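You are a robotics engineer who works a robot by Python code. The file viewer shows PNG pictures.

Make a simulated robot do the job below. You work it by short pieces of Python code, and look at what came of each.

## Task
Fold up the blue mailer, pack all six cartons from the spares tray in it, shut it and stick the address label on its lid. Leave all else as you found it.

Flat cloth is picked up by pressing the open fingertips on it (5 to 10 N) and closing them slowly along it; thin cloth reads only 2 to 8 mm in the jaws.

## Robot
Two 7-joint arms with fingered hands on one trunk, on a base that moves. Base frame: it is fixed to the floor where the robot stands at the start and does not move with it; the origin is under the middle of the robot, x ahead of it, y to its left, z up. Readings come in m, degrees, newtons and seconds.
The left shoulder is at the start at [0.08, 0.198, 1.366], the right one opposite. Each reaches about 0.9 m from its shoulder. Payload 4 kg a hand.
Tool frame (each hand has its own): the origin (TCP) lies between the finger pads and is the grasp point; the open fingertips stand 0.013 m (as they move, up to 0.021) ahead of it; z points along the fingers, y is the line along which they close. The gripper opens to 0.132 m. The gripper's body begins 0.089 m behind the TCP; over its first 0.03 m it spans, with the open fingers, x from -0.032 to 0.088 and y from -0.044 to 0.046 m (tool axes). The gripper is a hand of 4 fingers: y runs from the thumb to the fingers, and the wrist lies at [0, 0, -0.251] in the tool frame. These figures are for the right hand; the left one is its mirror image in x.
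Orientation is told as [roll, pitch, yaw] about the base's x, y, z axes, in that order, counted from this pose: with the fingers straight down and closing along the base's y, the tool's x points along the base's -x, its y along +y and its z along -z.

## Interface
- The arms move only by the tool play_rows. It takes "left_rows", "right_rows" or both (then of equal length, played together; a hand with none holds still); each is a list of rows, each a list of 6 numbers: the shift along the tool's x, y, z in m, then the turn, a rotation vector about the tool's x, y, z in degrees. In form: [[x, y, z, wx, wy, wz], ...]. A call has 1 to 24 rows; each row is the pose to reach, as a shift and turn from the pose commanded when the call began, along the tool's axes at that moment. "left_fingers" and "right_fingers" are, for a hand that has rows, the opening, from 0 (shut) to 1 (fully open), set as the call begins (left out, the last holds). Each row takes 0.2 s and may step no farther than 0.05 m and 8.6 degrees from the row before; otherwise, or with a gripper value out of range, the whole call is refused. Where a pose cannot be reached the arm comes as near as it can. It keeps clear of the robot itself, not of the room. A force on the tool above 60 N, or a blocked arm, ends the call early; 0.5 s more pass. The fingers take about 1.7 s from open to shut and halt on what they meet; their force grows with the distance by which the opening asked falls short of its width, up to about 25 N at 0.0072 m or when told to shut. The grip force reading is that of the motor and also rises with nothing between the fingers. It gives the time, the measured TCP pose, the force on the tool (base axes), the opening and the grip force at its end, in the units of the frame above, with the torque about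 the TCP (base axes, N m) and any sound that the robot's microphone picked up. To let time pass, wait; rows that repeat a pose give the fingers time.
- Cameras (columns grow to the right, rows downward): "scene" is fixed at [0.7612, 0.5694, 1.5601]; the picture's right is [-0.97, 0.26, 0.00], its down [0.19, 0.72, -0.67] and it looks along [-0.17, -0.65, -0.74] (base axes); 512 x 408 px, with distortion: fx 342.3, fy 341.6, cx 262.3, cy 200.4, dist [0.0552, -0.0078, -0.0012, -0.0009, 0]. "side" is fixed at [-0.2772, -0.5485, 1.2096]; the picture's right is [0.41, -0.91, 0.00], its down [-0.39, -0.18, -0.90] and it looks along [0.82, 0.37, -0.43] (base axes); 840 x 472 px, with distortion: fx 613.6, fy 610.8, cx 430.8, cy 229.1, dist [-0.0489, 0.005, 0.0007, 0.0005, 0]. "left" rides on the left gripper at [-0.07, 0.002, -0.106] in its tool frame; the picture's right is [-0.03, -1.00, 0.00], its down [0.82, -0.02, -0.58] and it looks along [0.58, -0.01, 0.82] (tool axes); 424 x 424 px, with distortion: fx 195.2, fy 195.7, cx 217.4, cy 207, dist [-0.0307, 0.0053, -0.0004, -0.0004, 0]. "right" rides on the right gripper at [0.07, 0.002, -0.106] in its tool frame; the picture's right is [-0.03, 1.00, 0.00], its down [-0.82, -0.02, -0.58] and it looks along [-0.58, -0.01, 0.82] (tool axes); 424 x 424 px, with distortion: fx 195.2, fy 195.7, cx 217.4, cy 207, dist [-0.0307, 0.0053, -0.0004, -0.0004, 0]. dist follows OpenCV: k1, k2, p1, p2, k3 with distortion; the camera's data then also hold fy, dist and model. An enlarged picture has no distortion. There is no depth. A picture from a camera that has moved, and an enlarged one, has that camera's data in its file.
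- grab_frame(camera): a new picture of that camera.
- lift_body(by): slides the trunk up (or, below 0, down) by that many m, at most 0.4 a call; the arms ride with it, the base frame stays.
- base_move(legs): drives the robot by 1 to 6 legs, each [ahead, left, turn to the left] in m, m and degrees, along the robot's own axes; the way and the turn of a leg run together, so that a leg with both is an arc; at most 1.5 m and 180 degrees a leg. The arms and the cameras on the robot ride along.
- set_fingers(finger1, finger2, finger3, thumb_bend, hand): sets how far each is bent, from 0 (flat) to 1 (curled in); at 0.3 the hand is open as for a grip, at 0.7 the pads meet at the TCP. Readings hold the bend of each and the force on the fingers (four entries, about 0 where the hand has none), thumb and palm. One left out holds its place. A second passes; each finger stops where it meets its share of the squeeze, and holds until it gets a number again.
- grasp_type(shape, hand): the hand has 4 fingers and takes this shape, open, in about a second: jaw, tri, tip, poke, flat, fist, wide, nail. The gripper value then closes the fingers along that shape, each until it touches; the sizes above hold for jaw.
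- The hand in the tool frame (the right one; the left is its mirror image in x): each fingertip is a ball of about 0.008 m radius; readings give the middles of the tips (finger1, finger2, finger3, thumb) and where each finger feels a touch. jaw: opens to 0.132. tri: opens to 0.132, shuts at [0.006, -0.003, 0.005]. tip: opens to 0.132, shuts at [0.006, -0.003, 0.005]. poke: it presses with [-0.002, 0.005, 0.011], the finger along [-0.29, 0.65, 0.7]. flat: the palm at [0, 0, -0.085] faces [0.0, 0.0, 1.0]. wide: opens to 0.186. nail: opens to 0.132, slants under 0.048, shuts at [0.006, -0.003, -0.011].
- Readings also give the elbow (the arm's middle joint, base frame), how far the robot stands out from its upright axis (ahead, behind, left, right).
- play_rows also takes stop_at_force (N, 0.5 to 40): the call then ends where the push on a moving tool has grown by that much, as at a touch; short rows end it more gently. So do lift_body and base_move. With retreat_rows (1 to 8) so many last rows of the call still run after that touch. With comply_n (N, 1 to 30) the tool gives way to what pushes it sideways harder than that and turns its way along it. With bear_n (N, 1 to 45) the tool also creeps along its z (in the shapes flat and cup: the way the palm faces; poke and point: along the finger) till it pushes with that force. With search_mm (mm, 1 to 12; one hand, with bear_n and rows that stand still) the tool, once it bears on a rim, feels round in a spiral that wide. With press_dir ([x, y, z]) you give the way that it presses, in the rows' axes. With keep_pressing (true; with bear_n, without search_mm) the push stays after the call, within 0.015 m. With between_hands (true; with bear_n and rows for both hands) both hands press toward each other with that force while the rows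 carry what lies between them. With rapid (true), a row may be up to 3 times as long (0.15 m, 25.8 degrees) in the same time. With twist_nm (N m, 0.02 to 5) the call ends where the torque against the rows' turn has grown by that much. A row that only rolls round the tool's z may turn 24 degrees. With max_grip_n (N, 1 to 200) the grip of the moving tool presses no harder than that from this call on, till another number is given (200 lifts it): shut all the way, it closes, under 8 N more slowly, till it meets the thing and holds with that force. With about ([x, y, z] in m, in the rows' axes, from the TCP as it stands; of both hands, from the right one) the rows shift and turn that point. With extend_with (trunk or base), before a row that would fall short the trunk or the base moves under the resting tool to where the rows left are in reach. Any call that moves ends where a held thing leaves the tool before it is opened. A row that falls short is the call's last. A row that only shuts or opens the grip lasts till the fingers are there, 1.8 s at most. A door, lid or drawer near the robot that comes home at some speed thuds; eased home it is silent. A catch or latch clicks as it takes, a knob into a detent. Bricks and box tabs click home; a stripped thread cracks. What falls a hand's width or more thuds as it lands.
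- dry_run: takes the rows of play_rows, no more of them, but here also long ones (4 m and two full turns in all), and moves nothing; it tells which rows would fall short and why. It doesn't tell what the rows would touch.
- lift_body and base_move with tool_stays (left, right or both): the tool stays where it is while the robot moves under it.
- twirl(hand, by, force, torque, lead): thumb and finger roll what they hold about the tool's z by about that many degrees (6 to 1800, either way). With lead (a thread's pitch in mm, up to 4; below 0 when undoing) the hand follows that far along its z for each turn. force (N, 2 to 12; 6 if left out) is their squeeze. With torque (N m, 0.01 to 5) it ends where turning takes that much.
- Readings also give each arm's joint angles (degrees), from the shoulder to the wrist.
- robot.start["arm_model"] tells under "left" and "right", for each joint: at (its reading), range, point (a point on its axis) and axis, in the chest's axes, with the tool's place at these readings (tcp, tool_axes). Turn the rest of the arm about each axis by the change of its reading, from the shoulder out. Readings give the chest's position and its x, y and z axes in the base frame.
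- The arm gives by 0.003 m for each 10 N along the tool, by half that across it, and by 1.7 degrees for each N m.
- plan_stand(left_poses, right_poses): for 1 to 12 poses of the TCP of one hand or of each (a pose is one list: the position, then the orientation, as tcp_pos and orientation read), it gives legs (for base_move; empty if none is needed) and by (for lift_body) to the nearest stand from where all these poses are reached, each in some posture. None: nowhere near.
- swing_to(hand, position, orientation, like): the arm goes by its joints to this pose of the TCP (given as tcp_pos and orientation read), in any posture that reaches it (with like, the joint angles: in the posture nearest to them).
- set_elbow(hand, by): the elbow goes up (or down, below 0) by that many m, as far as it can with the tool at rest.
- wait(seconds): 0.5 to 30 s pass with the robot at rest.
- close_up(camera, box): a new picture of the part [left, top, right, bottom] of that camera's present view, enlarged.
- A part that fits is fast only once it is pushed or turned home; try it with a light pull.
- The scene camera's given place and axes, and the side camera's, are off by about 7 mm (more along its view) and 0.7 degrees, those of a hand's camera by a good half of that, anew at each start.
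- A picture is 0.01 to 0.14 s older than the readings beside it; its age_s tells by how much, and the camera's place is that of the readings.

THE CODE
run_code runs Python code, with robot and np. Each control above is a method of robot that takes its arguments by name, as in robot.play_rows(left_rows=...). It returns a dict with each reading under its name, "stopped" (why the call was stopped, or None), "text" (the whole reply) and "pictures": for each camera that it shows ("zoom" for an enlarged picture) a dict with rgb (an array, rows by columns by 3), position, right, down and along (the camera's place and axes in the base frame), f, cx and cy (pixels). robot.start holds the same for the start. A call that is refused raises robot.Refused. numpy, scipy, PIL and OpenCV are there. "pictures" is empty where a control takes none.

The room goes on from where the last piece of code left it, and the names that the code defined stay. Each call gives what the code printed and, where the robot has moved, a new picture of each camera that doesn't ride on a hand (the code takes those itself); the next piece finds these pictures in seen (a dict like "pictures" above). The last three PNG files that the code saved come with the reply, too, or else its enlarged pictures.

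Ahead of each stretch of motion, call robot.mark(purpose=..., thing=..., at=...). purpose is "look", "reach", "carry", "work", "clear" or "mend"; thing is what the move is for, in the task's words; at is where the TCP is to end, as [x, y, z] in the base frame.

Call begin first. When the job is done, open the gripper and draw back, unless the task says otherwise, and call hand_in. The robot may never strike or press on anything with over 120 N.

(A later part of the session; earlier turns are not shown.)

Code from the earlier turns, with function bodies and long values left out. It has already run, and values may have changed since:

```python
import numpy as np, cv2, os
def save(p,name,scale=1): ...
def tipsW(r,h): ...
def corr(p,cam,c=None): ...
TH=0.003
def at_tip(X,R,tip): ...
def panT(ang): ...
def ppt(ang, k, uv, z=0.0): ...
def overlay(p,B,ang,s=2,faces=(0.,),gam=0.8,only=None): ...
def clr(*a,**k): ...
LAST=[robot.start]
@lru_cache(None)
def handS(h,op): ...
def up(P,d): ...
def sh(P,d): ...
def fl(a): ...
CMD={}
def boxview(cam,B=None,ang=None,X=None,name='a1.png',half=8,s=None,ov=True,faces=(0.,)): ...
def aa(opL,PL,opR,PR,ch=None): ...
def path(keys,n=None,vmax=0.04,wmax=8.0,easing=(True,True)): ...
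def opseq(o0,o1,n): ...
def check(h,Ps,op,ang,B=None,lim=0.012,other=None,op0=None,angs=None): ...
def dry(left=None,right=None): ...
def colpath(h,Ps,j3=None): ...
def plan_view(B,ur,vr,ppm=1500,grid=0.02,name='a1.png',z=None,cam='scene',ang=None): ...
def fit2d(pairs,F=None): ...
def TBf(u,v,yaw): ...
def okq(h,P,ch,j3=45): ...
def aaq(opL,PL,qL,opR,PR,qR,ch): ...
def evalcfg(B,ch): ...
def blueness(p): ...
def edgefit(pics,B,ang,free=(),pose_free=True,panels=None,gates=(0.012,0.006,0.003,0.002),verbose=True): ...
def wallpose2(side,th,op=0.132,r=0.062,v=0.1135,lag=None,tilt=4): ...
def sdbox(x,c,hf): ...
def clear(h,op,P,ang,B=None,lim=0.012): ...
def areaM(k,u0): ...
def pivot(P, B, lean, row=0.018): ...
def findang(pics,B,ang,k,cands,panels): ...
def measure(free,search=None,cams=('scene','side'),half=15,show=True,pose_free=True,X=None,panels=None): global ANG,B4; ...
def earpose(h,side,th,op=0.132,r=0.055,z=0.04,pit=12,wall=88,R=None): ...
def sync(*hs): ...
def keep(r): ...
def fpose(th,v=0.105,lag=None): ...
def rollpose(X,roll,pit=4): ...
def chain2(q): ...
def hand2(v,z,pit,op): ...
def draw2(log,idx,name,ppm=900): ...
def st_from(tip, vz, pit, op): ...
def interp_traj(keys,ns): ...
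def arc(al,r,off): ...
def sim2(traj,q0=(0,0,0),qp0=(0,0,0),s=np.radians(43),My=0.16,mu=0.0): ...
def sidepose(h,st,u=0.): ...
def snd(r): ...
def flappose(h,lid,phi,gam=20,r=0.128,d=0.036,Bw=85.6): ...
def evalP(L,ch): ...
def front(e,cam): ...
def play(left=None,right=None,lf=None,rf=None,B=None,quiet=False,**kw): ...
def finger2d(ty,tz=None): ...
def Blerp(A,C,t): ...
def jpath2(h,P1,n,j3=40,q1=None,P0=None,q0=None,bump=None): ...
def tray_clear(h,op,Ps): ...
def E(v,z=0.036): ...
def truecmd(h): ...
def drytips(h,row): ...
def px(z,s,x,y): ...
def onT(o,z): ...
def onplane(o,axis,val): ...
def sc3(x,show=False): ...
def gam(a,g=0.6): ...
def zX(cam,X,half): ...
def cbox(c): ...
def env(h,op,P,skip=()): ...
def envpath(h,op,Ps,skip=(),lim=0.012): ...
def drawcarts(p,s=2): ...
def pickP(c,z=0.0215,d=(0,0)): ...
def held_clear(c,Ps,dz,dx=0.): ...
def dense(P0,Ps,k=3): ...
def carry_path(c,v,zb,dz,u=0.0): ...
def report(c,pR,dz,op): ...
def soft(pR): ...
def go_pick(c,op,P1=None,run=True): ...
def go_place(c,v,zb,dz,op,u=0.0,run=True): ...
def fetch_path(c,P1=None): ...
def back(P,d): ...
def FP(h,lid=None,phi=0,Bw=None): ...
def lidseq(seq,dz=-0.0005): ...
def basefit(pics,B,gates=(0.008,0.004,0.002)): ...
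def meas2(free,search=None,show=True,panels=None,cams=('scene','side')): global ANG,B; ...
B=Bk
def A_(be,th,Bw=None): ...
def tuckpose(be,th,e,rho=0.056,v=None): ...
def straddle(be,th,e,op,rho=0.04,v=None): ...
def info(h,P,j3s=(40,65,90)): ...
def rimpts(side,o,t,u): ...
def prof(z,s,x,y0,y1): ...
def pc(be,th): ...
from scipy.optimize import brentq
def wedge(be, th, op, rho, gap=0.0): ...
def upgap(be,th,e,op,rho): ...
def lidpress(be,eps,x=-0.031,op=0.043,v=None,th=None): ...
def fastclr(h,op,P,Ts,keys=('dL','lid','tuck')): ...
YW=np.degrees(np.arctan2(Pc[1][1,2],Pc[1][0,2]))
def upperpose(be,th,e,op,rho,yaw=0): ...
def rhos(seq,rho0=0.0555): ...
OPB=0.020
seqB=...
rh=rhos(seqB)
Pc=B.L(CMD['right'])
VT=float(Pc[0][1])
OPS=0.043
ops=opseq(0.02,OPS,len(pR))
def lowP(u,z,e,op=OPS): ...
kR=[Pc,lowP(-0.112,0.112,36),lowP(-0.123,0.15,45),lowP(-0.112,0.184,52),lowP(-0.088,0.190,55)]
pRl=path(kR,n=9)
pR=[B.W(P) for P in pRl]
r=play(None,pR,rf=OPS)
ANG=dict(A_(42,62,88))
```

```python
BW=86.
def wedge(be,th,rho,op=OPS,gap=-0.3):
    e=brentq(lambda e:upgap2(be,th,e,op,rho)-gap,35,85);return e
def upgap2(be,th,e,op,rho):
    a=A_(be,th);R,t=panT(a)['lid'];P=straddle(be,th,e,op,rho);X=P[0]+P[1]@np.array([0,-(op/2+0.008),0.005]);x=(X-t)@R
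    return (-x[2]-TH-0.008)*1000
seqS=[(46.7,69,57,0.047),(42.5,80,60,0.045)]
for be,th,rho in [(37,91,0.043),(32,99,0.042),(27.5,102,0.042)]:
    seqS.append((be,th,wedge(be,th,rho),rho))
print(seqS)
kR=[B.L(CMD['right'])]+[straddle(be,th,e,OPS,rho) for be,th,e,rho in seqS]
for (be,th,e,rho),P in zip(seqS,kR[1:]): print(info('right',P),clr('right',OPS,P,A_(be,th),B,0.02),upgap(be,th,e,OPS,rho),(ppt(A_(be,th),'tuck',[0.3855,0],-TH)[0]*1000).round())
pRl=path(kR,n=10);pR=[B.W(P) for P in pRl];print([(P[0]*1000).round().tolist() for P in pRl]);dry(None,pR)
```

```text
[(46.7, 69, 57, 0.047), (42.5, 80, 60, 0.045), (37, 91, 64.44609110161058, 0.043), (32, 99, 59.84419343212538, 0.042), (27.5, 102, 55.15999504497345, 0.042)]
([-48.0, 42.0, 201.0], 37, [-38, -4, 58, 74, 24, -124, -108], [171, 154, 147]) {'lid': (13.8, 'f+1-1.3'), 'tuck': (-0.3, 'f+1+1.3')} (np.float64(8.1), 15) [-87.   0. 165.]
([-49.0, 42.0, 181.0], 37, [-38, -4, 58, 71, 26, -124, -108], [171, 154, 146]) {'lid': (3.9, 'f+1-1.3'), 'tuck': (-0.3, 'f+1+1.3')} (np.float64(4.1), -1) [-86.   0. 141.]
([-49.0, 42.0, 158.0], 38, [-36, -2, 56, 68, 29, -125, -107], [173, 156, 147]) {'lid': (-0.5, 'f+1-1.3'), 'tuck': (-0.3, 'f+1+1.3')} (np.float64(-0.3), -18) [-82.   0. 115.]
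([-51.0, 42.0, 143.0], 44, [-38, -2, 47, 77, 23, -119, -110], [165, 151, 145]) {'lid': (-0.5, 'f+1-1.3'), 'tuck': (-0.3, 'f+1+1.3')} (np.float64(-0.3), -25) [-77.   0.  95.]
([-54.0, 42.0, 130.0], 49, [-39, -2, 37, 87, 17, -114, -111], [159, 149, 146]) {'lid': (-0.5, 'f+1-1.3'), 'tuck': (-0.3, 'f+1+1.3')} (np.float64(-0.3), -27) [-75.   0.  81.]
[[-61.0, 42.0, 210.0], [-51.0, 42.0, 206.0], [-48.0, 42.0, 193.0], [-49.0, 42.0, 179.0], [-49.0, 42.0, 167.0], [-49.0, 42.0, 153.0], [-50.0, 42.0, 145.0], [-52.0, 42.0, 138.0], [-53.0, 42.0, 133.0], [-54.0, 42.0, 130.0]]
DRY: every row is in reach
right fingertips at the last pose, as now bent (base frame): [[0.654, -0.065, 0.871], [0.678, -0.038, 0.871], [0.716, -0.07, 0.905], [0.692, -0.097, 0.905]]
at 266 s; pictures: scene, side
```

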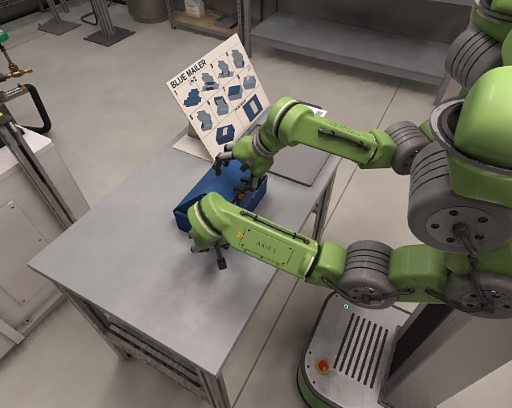

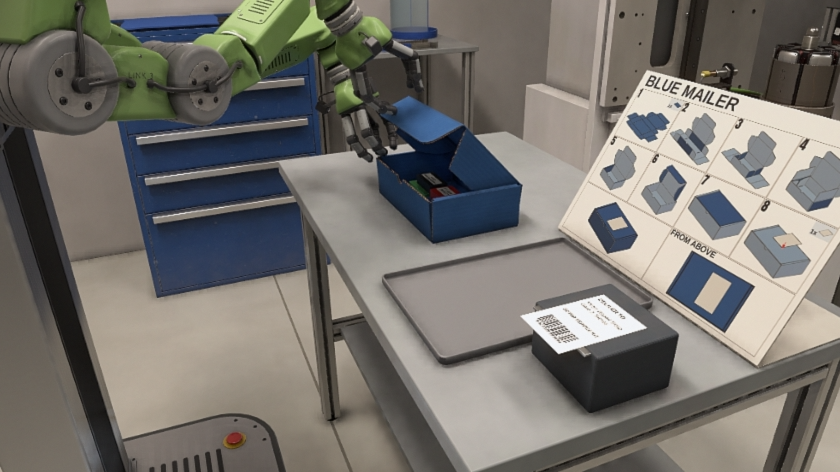

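```python
seqS=[(46.7,69,56,0.048),(42.5,80,56,0.046),(37,91,56,0.044),(32,99,56,0.0425),(27.5,102,55,0.042)]
kR=[B.L(CMD['right'])]+[straddle(be,th,e,OPS,rho) for be,th,e,rho in seqS]
pRl=path(kR,n=10);pR=[B.W(P) for P in pRl];print([(P[0]*1000).round().tolist() for P in pRl])
robot.mark(purpose='work',thing='lid of the blue mailer',at=fl(pR[-1][0]))
r=play(None,pR);print(r['right_touch'])
ANG=dict(A_(27.5,102,86))
zs=meas2(['B','lid','tuck','F'],None,panels=['F','tuck','lid','B','dR'])
print({k:round(float(ANG[k]),1) for k in ('B','lid','tuck','F')},'beta',180-ANG['B']-ANG['lid'],(ppt(ANG,'tuck',[0.3855,0],-TH)[0]*1000).round())
print((B.l(tipsW(LAST[0],'right'))*1000).round(1));print((B.l(tipsW(LAST[0],'left'))*1000).round(1))
```

```text
[[-62.0, 42.0, 210.0], [-54.0, 42.0, 207.0], [-49.0, 42.0, 198.0], [-51.0, 42.0, 187.0], [-52.0, 42.0, 176.0], [-52.0, 42.0, 164.0], [-52.0, 42.0, 153.0], [-52.0, 42.0, 142.0], [-53.0, 42.0, 134.0], [-54.0, 42.0, 131.0]]
L [-68.5 157.9  77. ] z [ 0.31 -0.32 -0.9 ] F [ 1.5  4.4 15.2] M [-0.49 -0.06  0.02] op 0.0271 grip 0.1 ff [0.0, 14.5, 0.0, 0.1, 0.0, 0.0] q [   9  -33   79   58   56 -108 -107]
R [-56.2  41.6 130.2] z [ 0.57 -0.   -0.82] F [-2.4  0.4  2.4] M [0.05 0.07 0.  ] op 0.0435 grip 0.1 ff [1.4, 1.6, 0.6, 0.0, 0.8, 0.0] q [ -40  -22   78   52    8  -97 -114]
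t 268.8 chest z 1.2523
[[0.0163, 0.0298, 0.0143], [-0.0186, 0.0302, 0.0143], [-0.018, -0.0231, 0.0089], [0.0174, -0.0238, 0.0093]]
base [ 237.6 -408.6] yaw 1.62 n [19, 50] med 0.16
shift [0. 0.] yaw 0.0 {'B': (np.float64(86.2), np.float64(0.2)), 'lid': (np.float64(66.6), np.float64(0.3)), 'tuck': (np.float64(101.0), np.float64(0.6)), 'F': (np.float64(84.9), np.float64(0.1))} | n {'F': 27, 'tuck': 13, 'lid': 1, 'B': 0, 'dR': 8} med 0.22
{'B': 86.2, 'lid': 66.6, 'tuck': 101.0, 'F': 84.9} beta 27.25773556560489 [-76.   0.  81.]
[[-78.9  25.  107.6]
 [-78.4  60.1 108.4]
 [-28.9  59.2 143.6]
 [-28.3  23.3 142.8]]
[[-93.4 153.3  64.2]
 [-70.8 130.5  81.1]
 [-41.4 160.   80.3]
 [-63.2 182.3  64.6]]
at 269 s; pictures: scene, side, a1.png, a2.png
```

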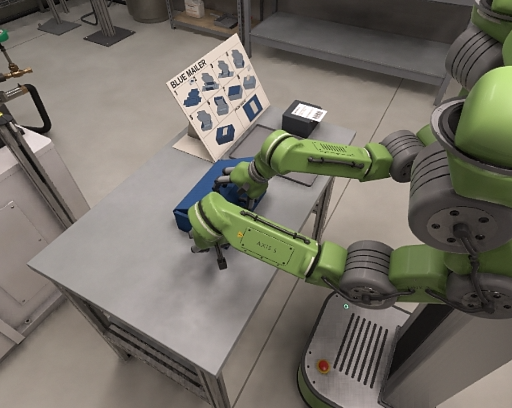

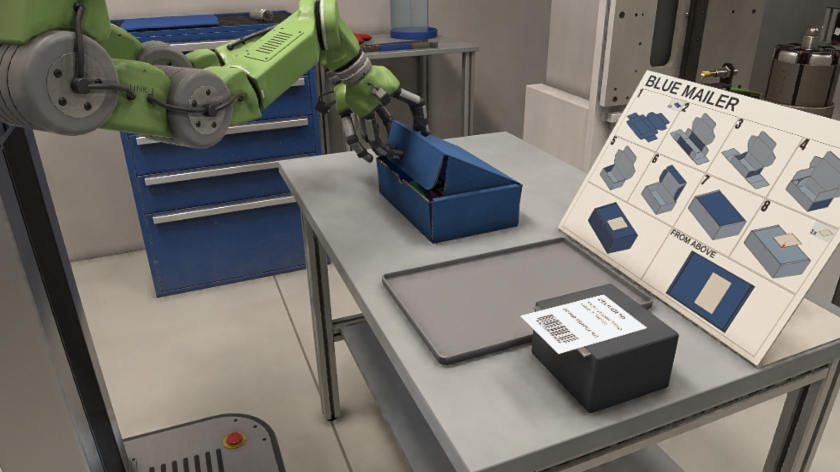

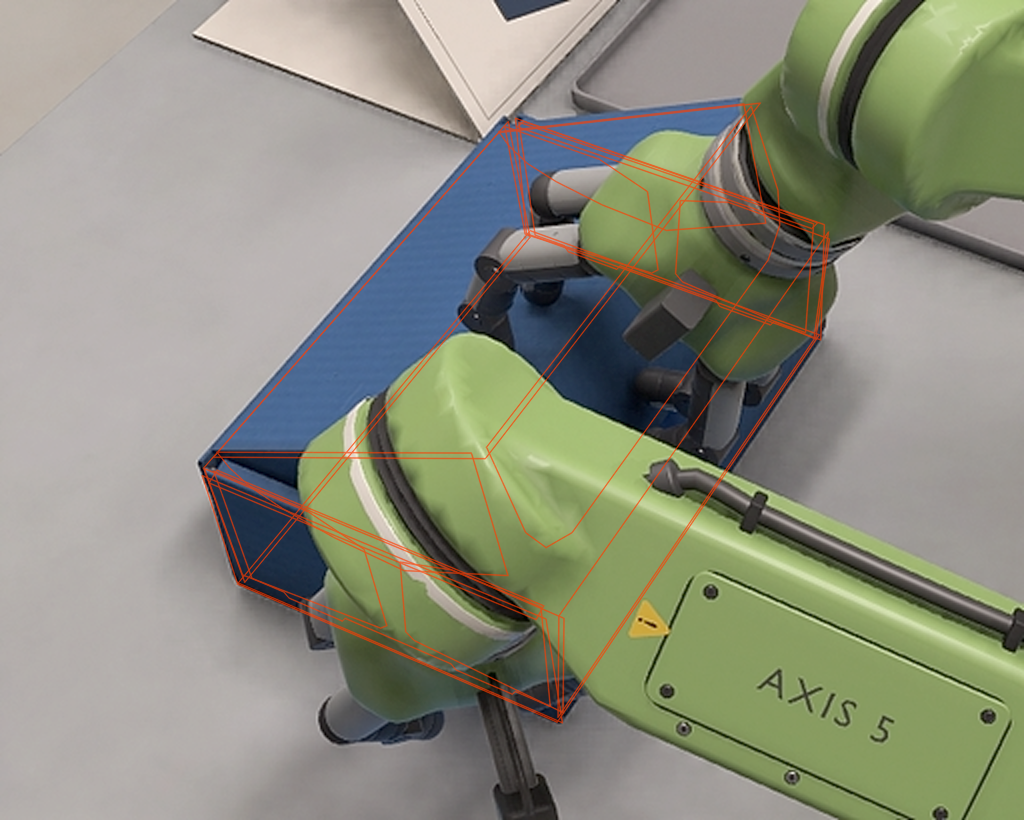

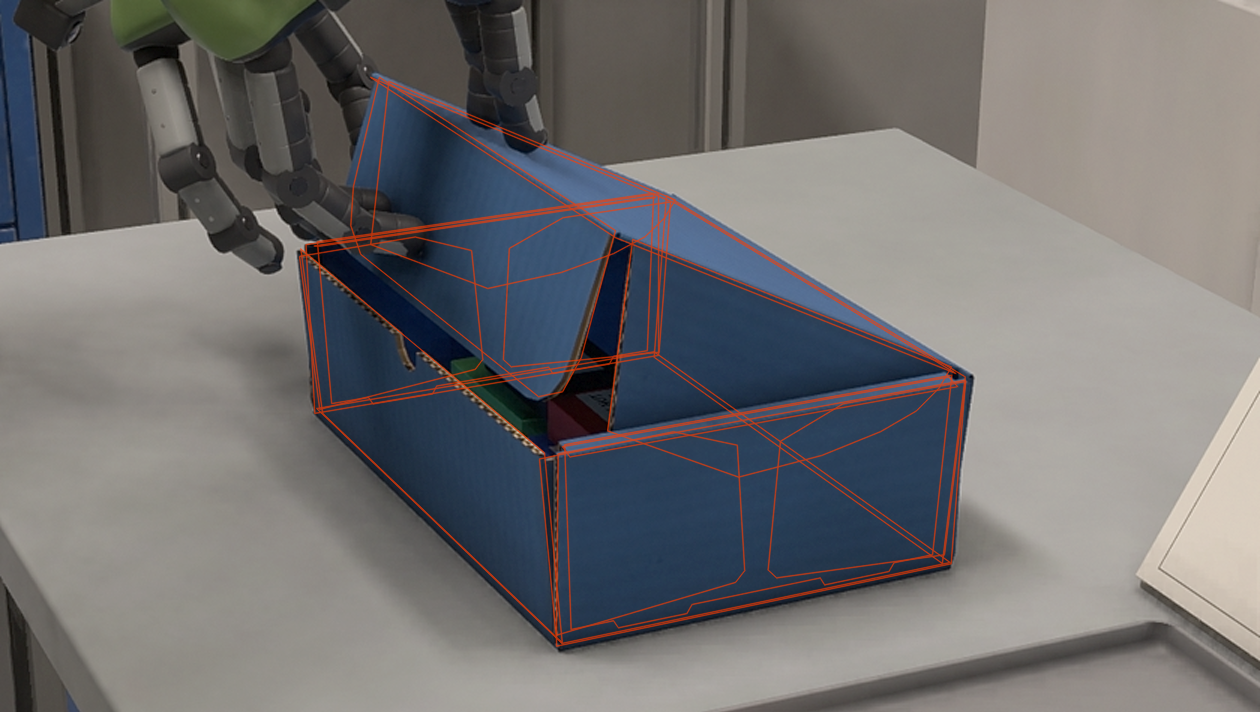

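```python
e1=wedge(22.5,99,0.042);e2=wedge(20,97,0.040);print(e1,e2)
print(upgap(20,97,e2,OPS,0.040))
seqP=[(17,42),(13,56),(8,70),(3.5,81),(0,88)]
kR=[B.L(CMD['right']),straddle(22.5,99,e1,OPS,0.042),straddle(20,97,e2,OPS,0.040)]+[lidpress(be,eps,x=-0.028-0.003*(i+1)/5) for i,(be,eps) in enumerate(seqP)]
aa_=[A_(27,101),A_(22.5,99),A_(20,97)]+[A_(be,t) for (be,_),t in zip(seqP,(88,90,90,87,85))]
for P,a in zip(kR,aa_): print(info('right',P),round(np.degrees(np.arcsin(-P[1][2,2]))),clr('right',OPS,P,a,B,0.02),aa(0.027,CMD['left'],OPS,B.W(P)))
kR2=[kR[0]]+[straddle(22.5,99,54,OPS,0.040),straddle(20,96,54,OPS,0.037)]+kR[3:]
for P,a in zip(kR2[1:3],aa_[1:]): print(info('right',P),clr('right',OPS,P,a,B,0.02))
```

```text
50.34419343212517 51.95458360883015
(np.float64(-0.3), -27)
([-54.0, 42.0, 130.0], 47, [-40, -1, 36, 87, 17, -114, -111], [159, 149, 146]) 55 {'lid': (0.7, 'f-1-1.3'), 'tuck': (-1.0, 'f-1+1.3')} (44, 'f+1+1.1', 'f-1+1.1')
([-60.0, 42.0, 119.0], 47, [-42, -6, 36, 89, 9, -105, -113], [155, 149, 150]) 50 {'F': (14.6, 'f+1+1.2'), 'lid': (-0.5, 'f+1-1.3'), 'tuck': (-0.3, 'f+1+1.3')} (43, 'f+1+1.1', 'f-1+1.2')
([-61.0, 42.0, 114.0], 48, [-41, -11, 47, 80, 9, -103, -113], [155, 149, 149]) 52 {'F': (9.8, 'f+1+1.2'), 'lid': (-0.5, 'f+1-1.3'), 'tuck': (-0.3, 'f+1+1.3')} (42, 'f+1+1.1', 'f-1+1.2')
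([-63.0, 42.0, 110.0], 49, [-39, -3, 40, 83, 19, -114, -110], [159, 149, 146]) 59 {'F': (8.7, 'f+1+1.3'), 'lid': (-0.2, 'f+1-1.3'), 'tuck': (-0.1, 'f+1+1.3')} (42, 'f+1+1.1', 'f-1+1.2')
([-67.0, 42.0, 106.0], 42, [-36, -3, 52, 67, 30, -122, -107], [167, 152, 146]) 69 {'F': (9.7, 'f+1+1.3'), 'lid': (-0.3, 'f+1-1.3'), 'tuck': (10.0, 'f+1+1.3')} (42, 'f+1+1.1', 'f-1+1.3')
([-70.0, 42.0, 100.0], 35, [-34, 2, 54, 57, 40, -129, -104], [177, 160, 155]) 78 {'F': (9.3, 'f+1+1.3'), 'lid': (-0.3, 'f+1-1.3'), 'tuck': (15.9, 'f+1+1.3')} (43, 'f+1+1.1', 'f-1+1.3')
([-71.0, 42.0, 93.0], 33, [-32, 5, 61, 41, 43, -128, -105], [186, 170, 169]) 85 {'F': (7.7, 'f+1+1.3'), 'lid': (-0.3, 'f+1-1.3'), 'tuck': (18.1, 'f+1+1.3')} (43, 'f+1+1.1', 'f-1+1.3')
([-71.0, 42.0, 87.0], 32, [-31, 8, 62, 34, 45, -128, -105], [191, 176, 178]) 88 {'F': (5.2, 'f+1+1.3'), 'lid': (-0.3, 'f+1-1.3'), 'tuck': (19.2, 'f+1+1.3')} (43, 'f+1+1.1', 'f-1+1.3')
([-58.0, 42.0, 120.0], 52, [-40, -6, 41, 84, 13, -109, -112], [157, 149, 148]) {'F': (16.8, 'f+1+1.2'), 'lid': (-0.4, 'f+1-1.3'), 'tuck': (-0.3, 'f+1+1.3')}
([-60.0, 42.0, 116.0], 50, [-40, -5, 39, 86, 13, -109, -112], [156, 149, 148]) {'F': (13.2, 'f+1+1.2'), 'lid': (1.4, 'f+1-1.3'), 'tuck': (0.4, 'f+1+1.3')}
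at 269 s; pictures: none, as the robot has not moved
```

```python
pRl=path(kR2,n=11);pR=[B.W(P) for P in pRl];print([(P[0]*1000).round().tolist() for P in pRl]);print(colpath('right',pR,80));dry(None,pR)
robot.mark(purpose='work',thing='lid of the blue mailer',at=fl(pR[-1][0]))
r=play(None,pR);print(r['right_touch'])
ANG=dict(A_(0.5,86,86))
zs=meas2(['B','lid','F'],None,panels=['F','lid','B'])
print({k:round(float(ANG[k]),1) for k in ('B','lid','tuck','F')},'beta',180-ANG['B']-ANG['lid'])
print((B.l(tipsW(LAST[0],'right'))*1000).round(1));print((B.l(tipsW(LAST[0],'left'))*1000).round(1))
```

```text
[[-57.0, 42.0, 123.0], [-62.0, 42.0, 113.0], [-64.0, 42.0, 110.0], [-65.0, 42.0, 108.0], [-67.0, 42.0, 107.0], [-68.0, 42.0, 105.0], [-70.0, 42.0, 102.0], [-71.0, 42.0, 98.0], [-71.0, 42.0, 94.0], [-71.0, 42.0, 90.0], [-71.0, 42.0, 87.0]]
[147, 147, 146, 146, 147, 149, 153, 158, 166, 172, 176]
DRY: every row is in reach
right fingertips at the last pose, as now bent (base frame): [[0.634, -0.047, 0.843], [0.658, -0.02, 0.843], [0.704, -0.06, 0.845], [0.68, -0.087, 0.844]]
L [-68.4 158.1  77. ] z [ 0.31 -0.33 -0.89] F [ 0.3  4.7 14.6] M [-0.5  -0.05  0.01] op 0.0271 grip 0.0 ff [0.1, 15.5, 0.0, 0.0, 0.1, 0.0] q [   9  -33   79   59   56 -108 -107]
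R [-70.6  43.4  87.5] z [ 0.04  0.   -1.  ] F [ 0.5 -0.1  3.1] M [ 0.01 -0.06 -0.06] op 0.0431 grip 0.1 ff [0.0, 0.0, 2.8, 0.0, 0.0, 0.0] q [ -31    6   72   21   40 -120 -109]
t 271.5 chest z 1.2518
[None, None, [-0.019, -0.0283, 0.0148], None]
base [ 237.5 -408.6] yaw 1.58 n [17, 50] med 0.16
shift [0. 0.] yaw 0.0 {'B': (np.float64(83.6), np.float64(12.4)), 'lid': (np.float64(91.0), np.float64(12.3)), 'F': (np.float64(85.1), np.float64(0.1))} | n {'F': 26, 'lid': 1, 'B': 0} med 0.26
{'B': 83.6, 'lid': 91.0, 'tuck': 86.0, 'F': 85.1} beta 5.386152985153672
[[-98.8  25.8  80.7]
 [-99.5  61.3  81.9]
 [-42.6  61.5  84.6]
 [-40.8  25.   83.2]]
[[-93.4 153.4  64.1]
 [-70.8 130.6  81.1]
 [-41.4 160.1  80.3]
 [-63.1 182.4  64.5]]
at 272 s; pictures: scene, side, a1.png, a2.png
```

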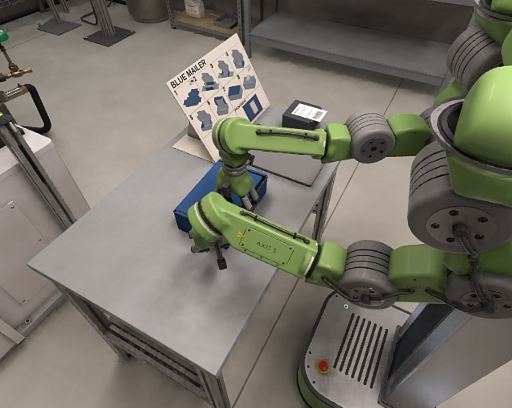

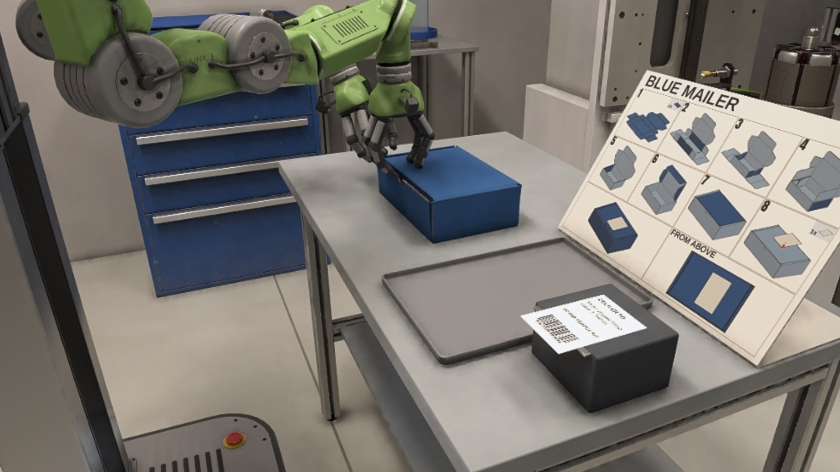

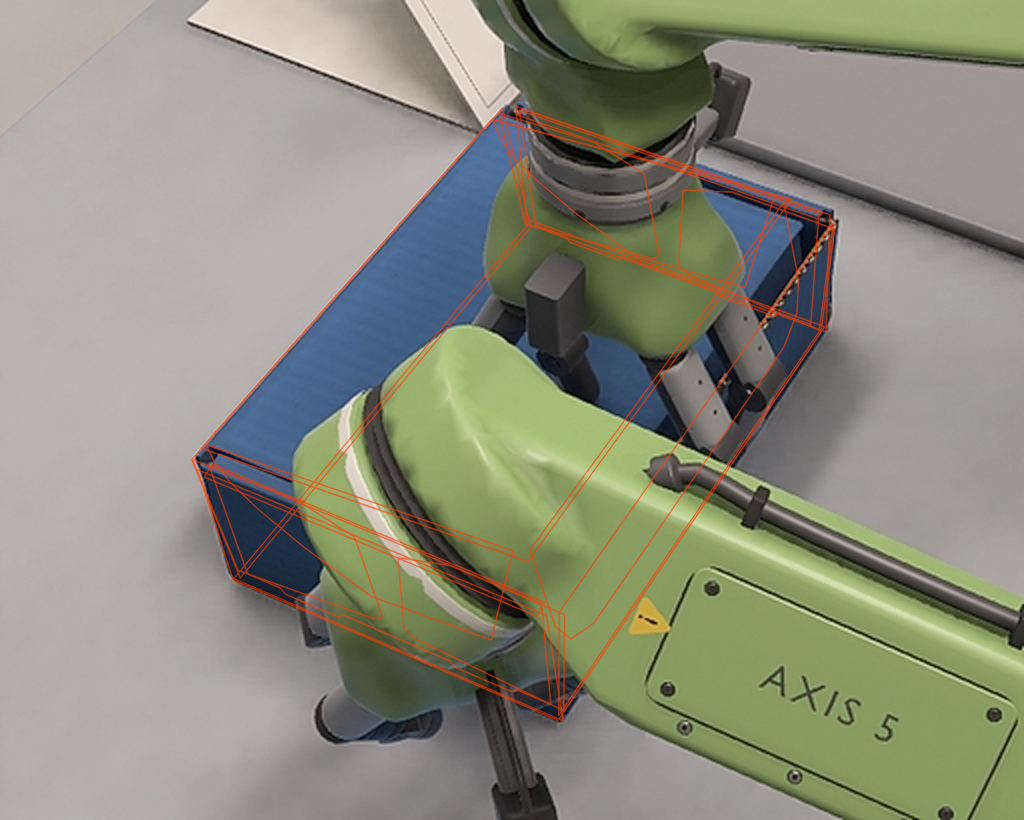

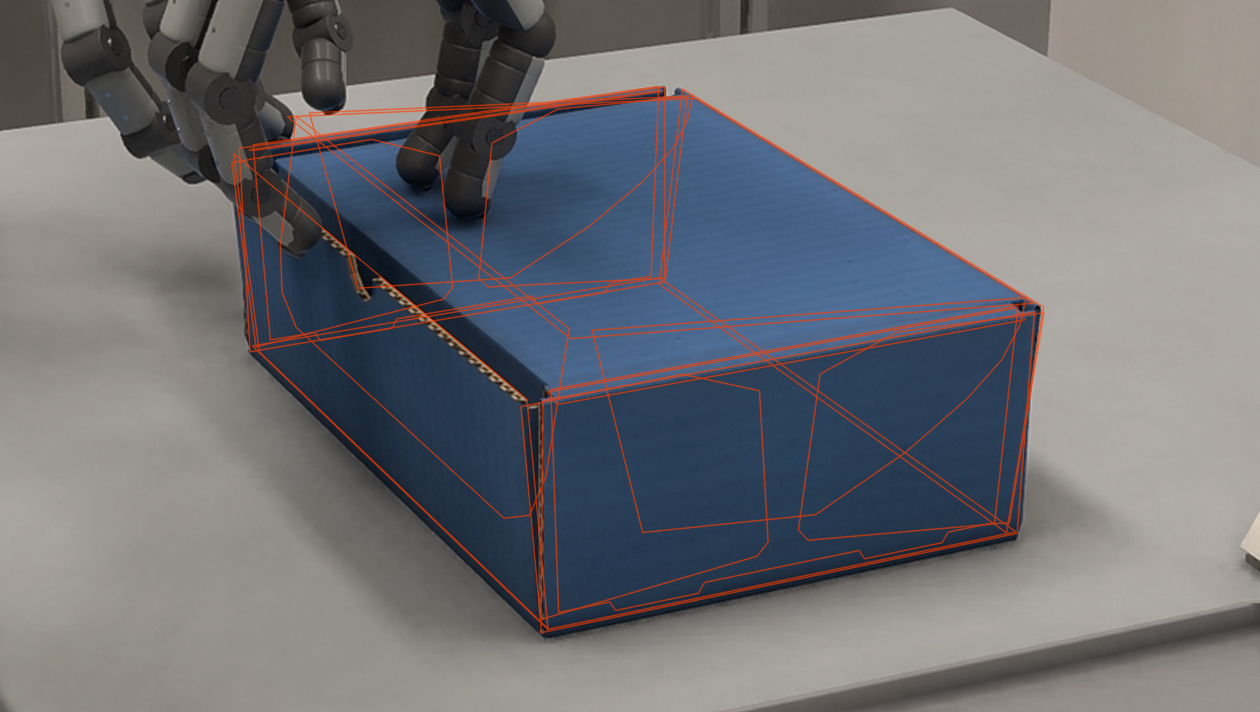

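```python
P0=B.L(CMD['right'])
pR=[B.W(sh(P0,[-d,0,-0.002])) for d in (0.002,0.004,0.006,0.007,0.007)]
robot.mark(purpose='work',thing='lid of the blue mailer',at=fl(pR[-1][0]-[0,0,0.002]))
r=play(None,pR,bear_n=8,press_dir=fl(CMD['right'][1].T@np.array([0,0,-1.])));print(r['right_touch'])
print((B.l(tipsW(LAST[0],'right'))*1000).round(1));print((B.l(tipsW(LAST[0],'left'))*1000).round(1))
ANG=dict(A_(-1,88,89),F=85.)
z=boxview('side',half=12,name='a1.png',ov=False);z=boxview('side',half=12,name='a2.png');z=boxview('scene',half=12,name='a3.png')
```

```text
L [-68.5 158.   77. ] z [ 0.31 -0.32 -0.89] F [ 0.9  4.  13.9] M [-0.5  -0.02  0.02] op 0.0271 grip 0.0 ff [0.0, 15.5, 0.0, 0.1, 0.1, 0.0] q [   9  -33   79   59   56 -108 -107]
R [-76.2  42.9  85.8] z [ 0.05  0.   -1.  ] F [ 2.6 -2.   7.6] M [ 0.12 -0.28 -0.13] op 0.0439 grip 0.0 ff [0.0, 0.1, 7.4, 0.0, 0.0, 0.0] q [ -32    4   74   22   40 -120 -109]
t 273.0 chest z 1.2518
[None, None, [-0.0176, -0.0325, 0.0137], None]
[[-104.4   25.3   78.7]
 [-105.1   60.8   79.9]
 [ -44.2   60.4   81.7]
 [ -46.4   24.4   81.8]]
[[-93.4 153.3  64.1]
 [-70.9 130.5  81.1]
 [-41.4 160.   80.3]
 [-63.2 182.3  64.6]]
at 273 s; pictures: scene, side, a1.png, a2.png, a3.png
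```

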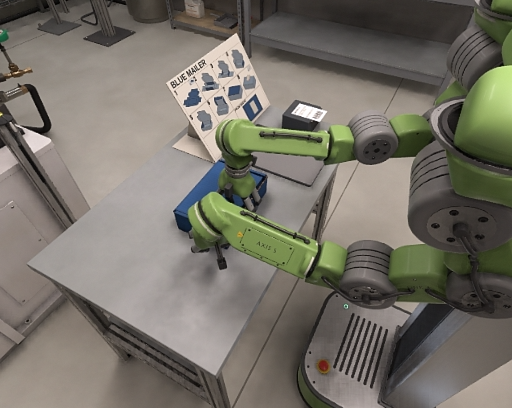

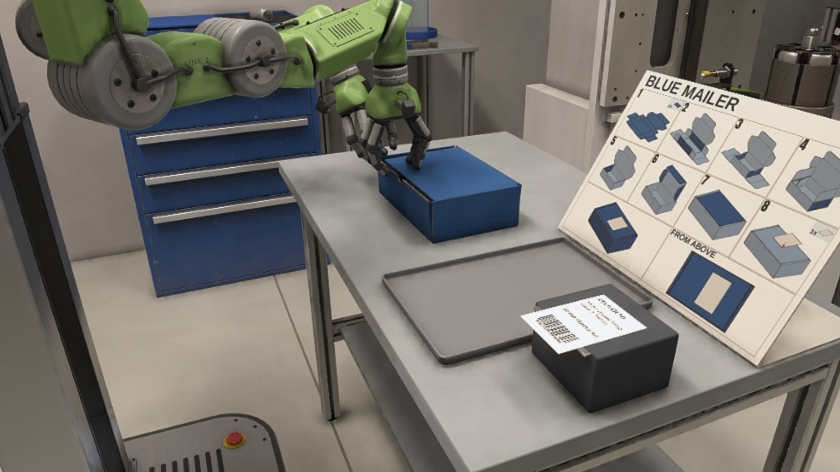

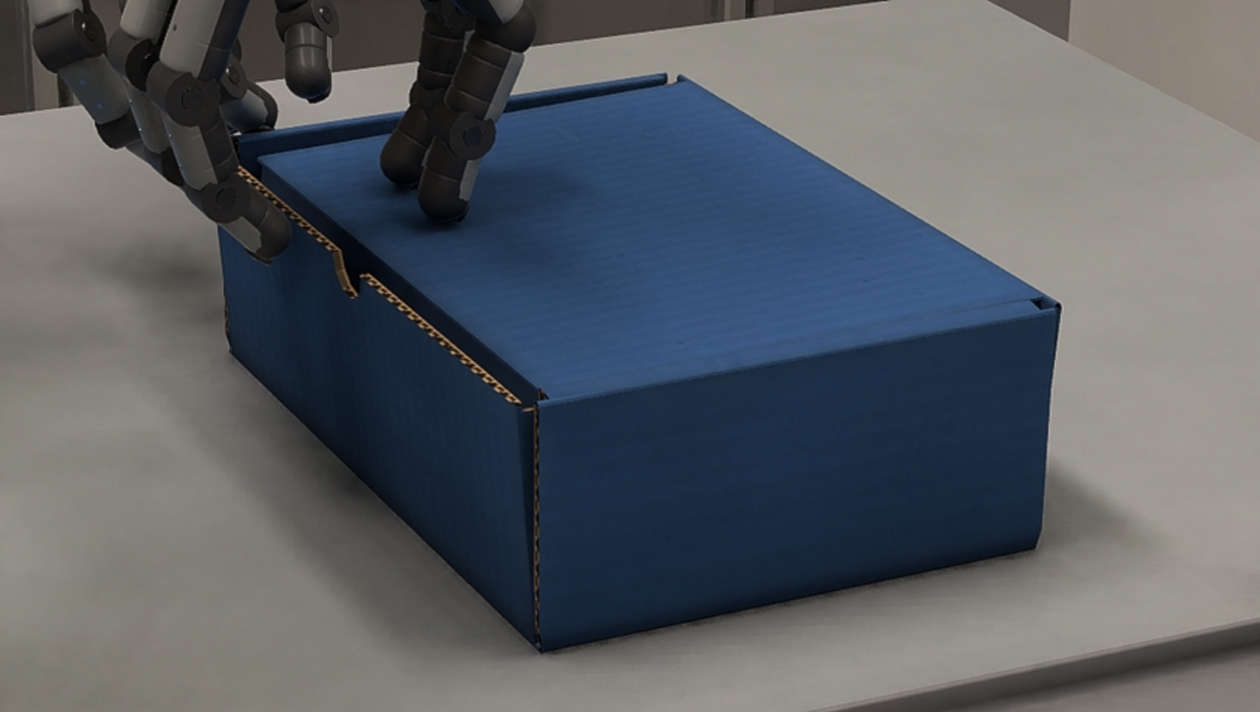

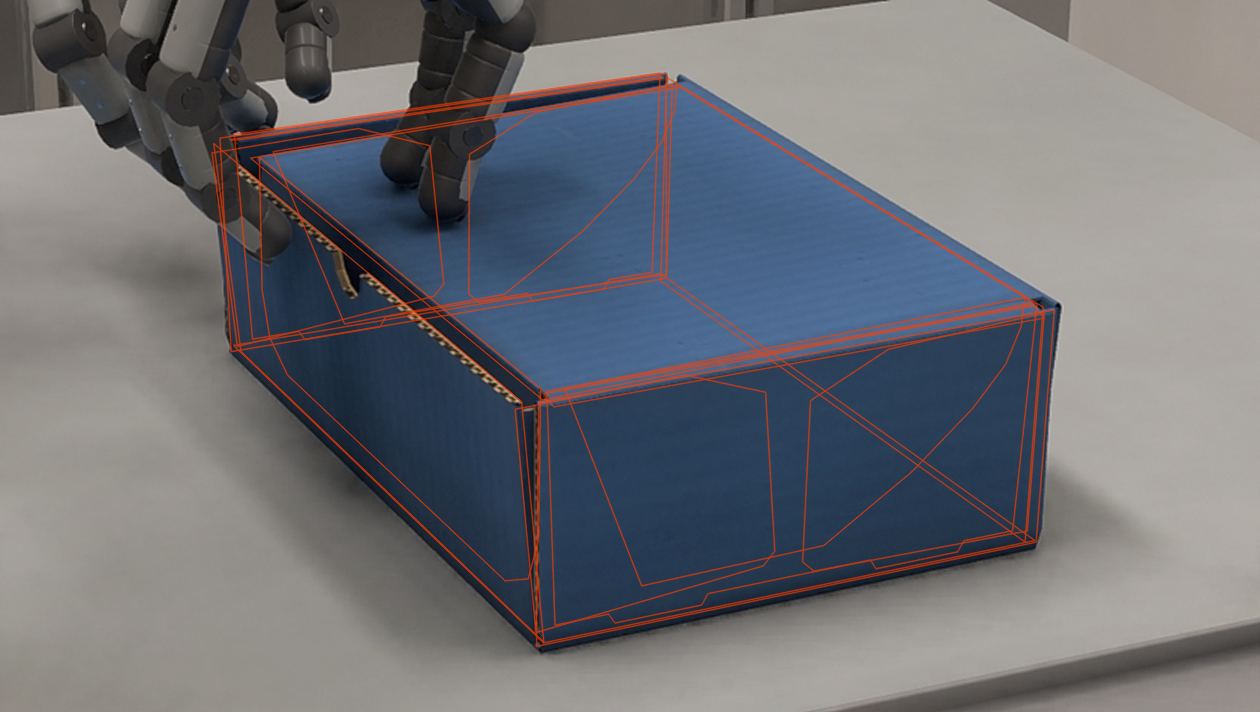

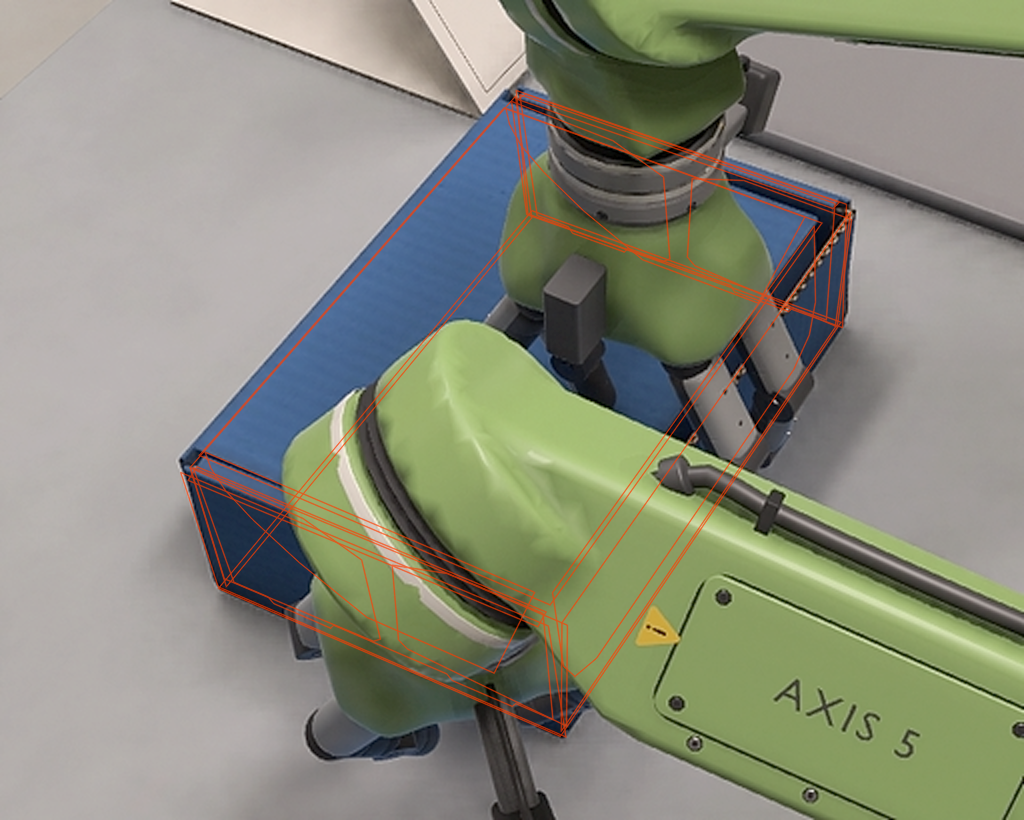

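```python
ANG=dict(A_(0,86,86.5),F=85.3);BW=86.5
P0=B.L(CMD['right']);print(P0[0])
Rv=front(90,-1)
HPR=at_tip([-0.025,-0.1243,0.0845],Rv,[-0.018,0,0.005])
kR=[P0,sh(P0,[0.004,-0.012,0.018]),(np.array([-0.045,-0.07,0.115]),Rv),up(HPR,0.014),up(HPR,0.002)]
pRl=path(kR,n=9);pR=[B.W(P) for P in pRl];print([(P[0]*1000).round().tolist() for P in pRl]);print(colpath('right',pR,75))
check('right',pR,OPS,ANG,other=(0.027,CMD['left']));print(envpath('right',OPS,pR));dry(None,pR)
robot.mark(purpose='reach',thing='right wall of the blue mailer',at=fl(pR[-1][0]))
r=play(None,pR)
print((B.l(tipsW(LAST[0],'right'))*1000).round(1))
z=boxview('side',half=12,name='a1.png',ov=False);z=boxview('side',half=12,name='a2.png')
p=robot.grab_frame(camera='right')['pictures']['right'];save(overlay(corr(p,'right'),B,ANG,2),'a3.png')
```

```text
[-0.0785  0.0424  0.0814]
[[-77.0, 37.0, 92.0], [-71.0, 19.0, 104.0], [-62.0, -10.0, 110.0], [-54.0, -39.0, 114.0], [-45.0, -68.0, 115.0], [-37.0, -98.0, 114.0], [-29.0, -127.0, 110.0], [-25.0, -142.0, 102.0], [-25.0, -142.0, 92.0]]
[170, 169, 169, 170, 171, 172, 174, 175, 175]
right 9 rows; step [0.031 0.679] margin 25 (4, array([ -18.,    4.,   70.,   33.,   51., -136., -113.])) 
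   clear {'lid': (4.6, 'f+1-1.3', 0), 'sR': (1.5, 'f-1+1.3', 8), 'eFR': (6.5, 'f-1+1.3', 8), 'oR': (4.2, 'f-1+1.3', 8), 'iR': (2.7, 'f-1+1.3', 8), 'dR': (6.6, 'f-1+1.3', 8)} 
   arms (50, 'f+1+1.1', 'f-1+1.3', 0)
{}
DRY: every row is in reach
right fingertips at the last pose, as now bent (base frame): [[0.549, -0.218, 0.849], [0.573, -0.191, 0.849], [0.619, -0.231, 0.849], [0.594, -0.257, 0.849]]
L [-68.1 158.   78.2] z [ 0.3  -0.32 -0.9 ] F [ 0.2  3.4 15. ] M [-0.45 -0.05  0.03] op 0.0271 grip 0.0 ff [0.1, 14.6, 0.1, 0.0, 0.0, 0.1] q [   9  -33   79   59   56 -108 -107]
R [ -25.1 -143.8   91.3] z [ 0.  0. -1.] F [0.8 0.7 1.1] M [ 0.01 -0.   -0.02] op 0.0432 grip 0.1 ff [0.0, 0.5, 0.3, 0.0, 0.0, 0.0] q [  -9    4   73   24   44 -126 -129]
t 275.3 chest z 1.2518
[[ -53.6 -161.4   85.6]
 [ -55.  -125.2   86.6]
 [   4.2 -126.    86.3]
 [   4.5 -162.3   85.9]]
at 275 s; pictures: scene, side, a1.png, a2.png, a3.png
```

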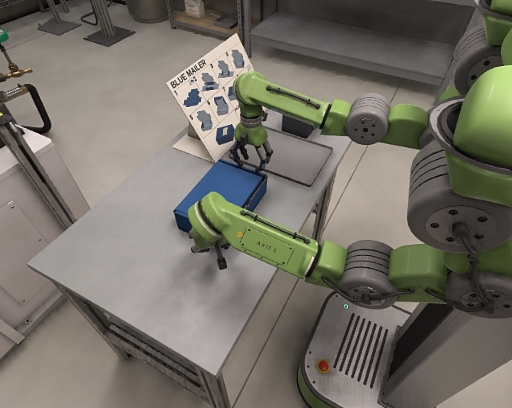

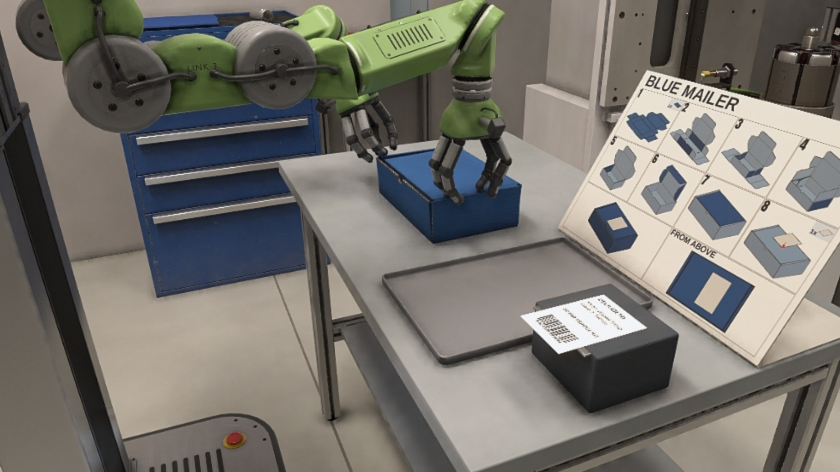

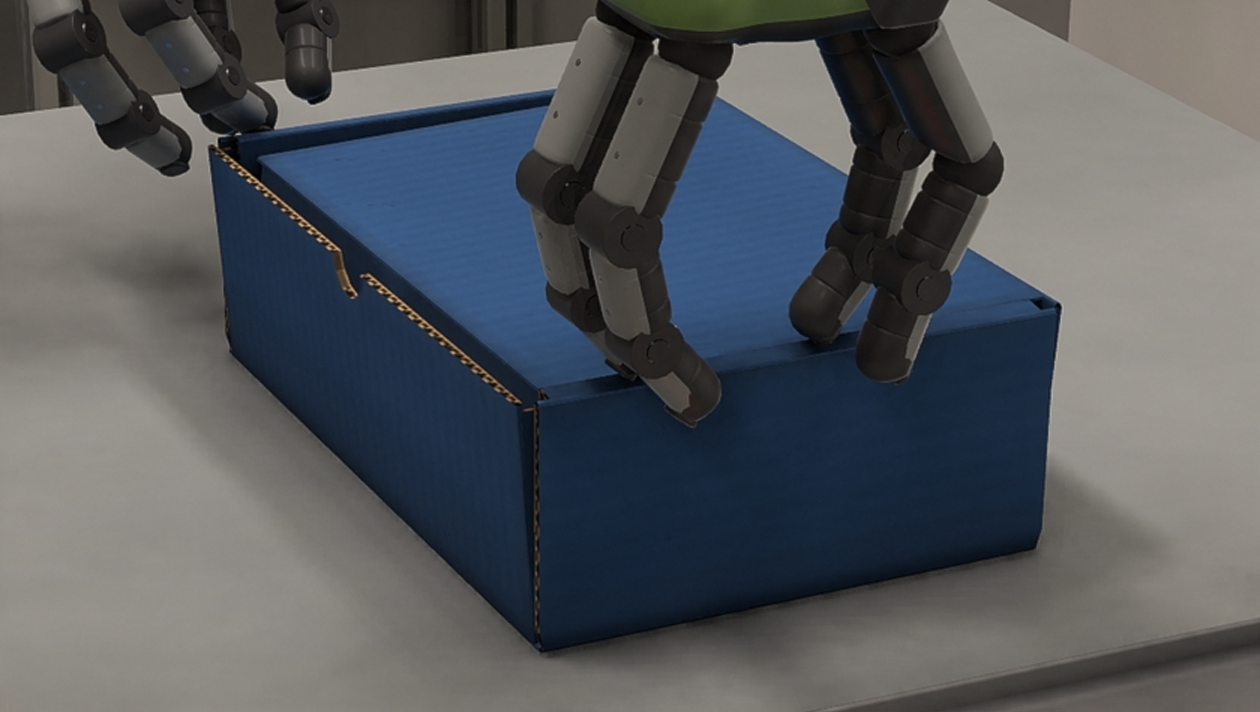

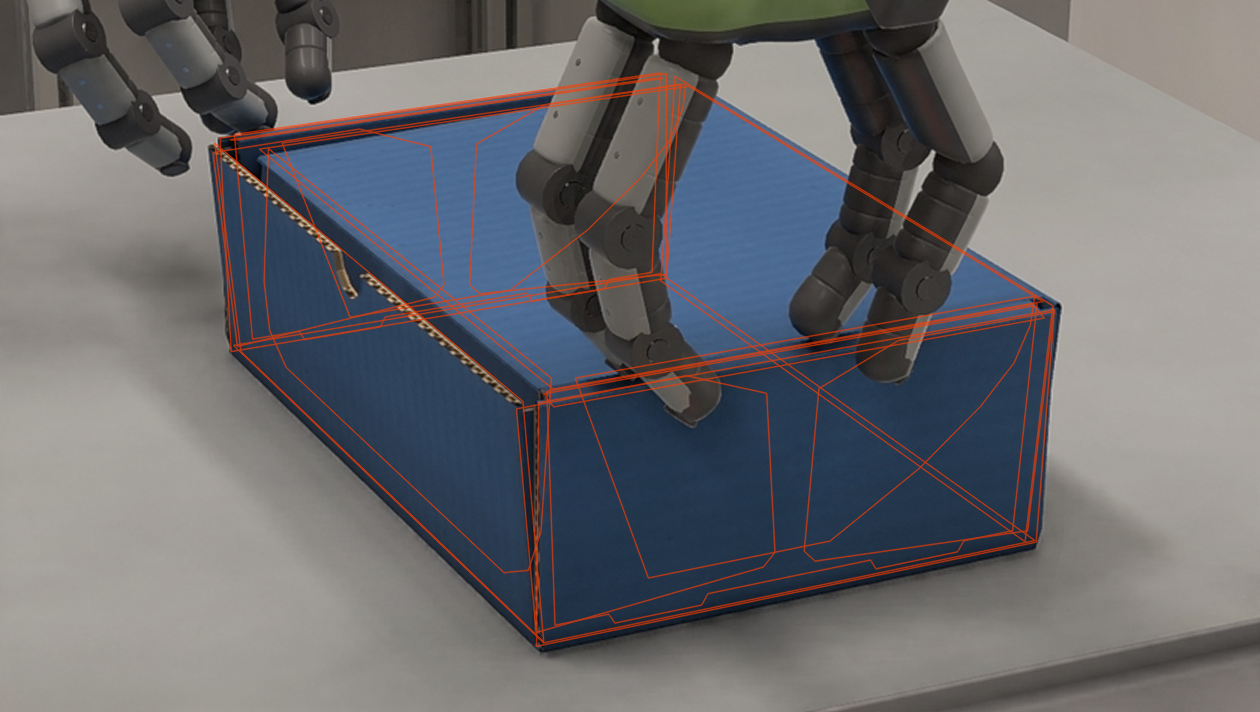

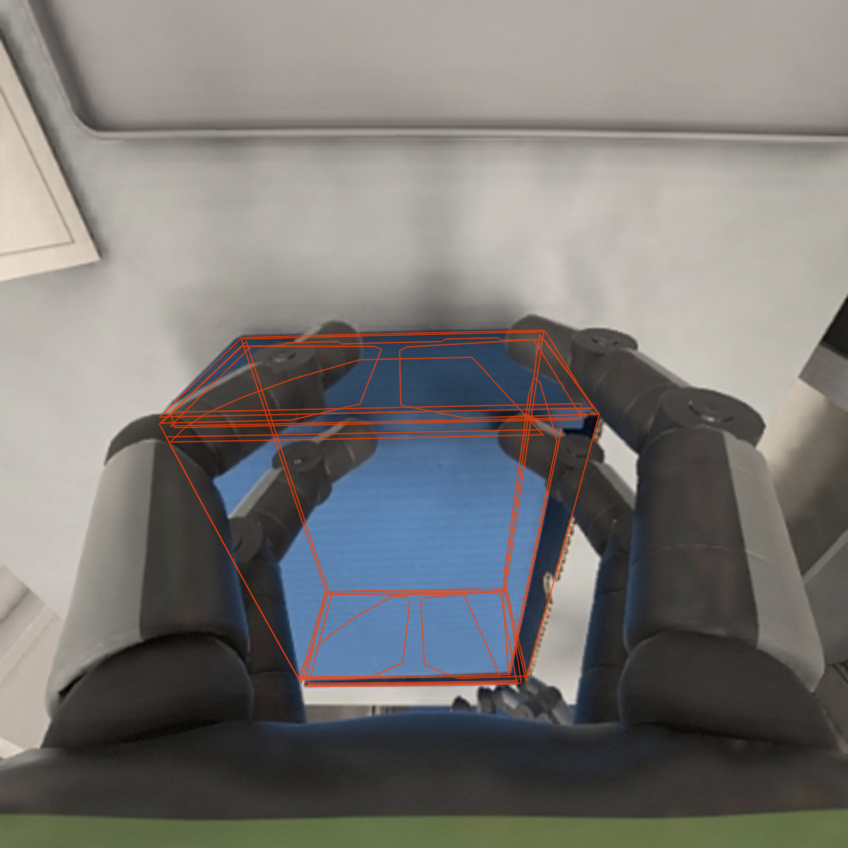

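```python
P0=B.L(CMD['right']);Ph=B.W(sh(P0,[0,0.001,-0.001]))
robot.mark(purpose='work',thing='right wall of the blue mailer',at=fl(Ph[0]-[0,0,0.005]))
r=play(None,[Ph]*5,bear_n=18,press_dir=fl(CMD['right'][1].T@np.array([0,0,-1.])));print(r['right_touch'])
print((B.l(tipsW(LAST[0],'right'))*1000).round(1))
z=boxview('side',half=12,name='a1.png',ov=False)
```

```text
L [-68.8 157.2  77.4] z [ 0.31 -0.32 -0.89] F [ 2.   2.6 13.4] M [-0.42 -0.06  0.07] op 0.027 grip 0.0 ff [0.0, 13.0, 0.0, 0.1, 0.0, 0.0] q [   9  -33   79   58   55 -108 -107]
R [ -23.6 -141.7   89.9] z [ 0.    0.01 -1.  ] F [-2.3 -0.4 18.3] M [0.36 0.32 0.04] op 0.0444 grip 0.0 ff [0.1, 14.0, 4.4, 0.1, 0.1, 0.0] q [  -8    4   72   24   44 -125 -129]
t 276.5 chest z 1.2528
[None, [-0.0199, 0.0296, 0.0142], [-0.0203, -0.0281, 0.0141], None]
[[ -52.1 -159.4   83.9]
 [ -53.5 -123.4   85.5]
 [   5.6 -123.8   85.2]
 [   6.  -160.1   84.4]]
at 277 s; pictures: scene, side, a1.png
```

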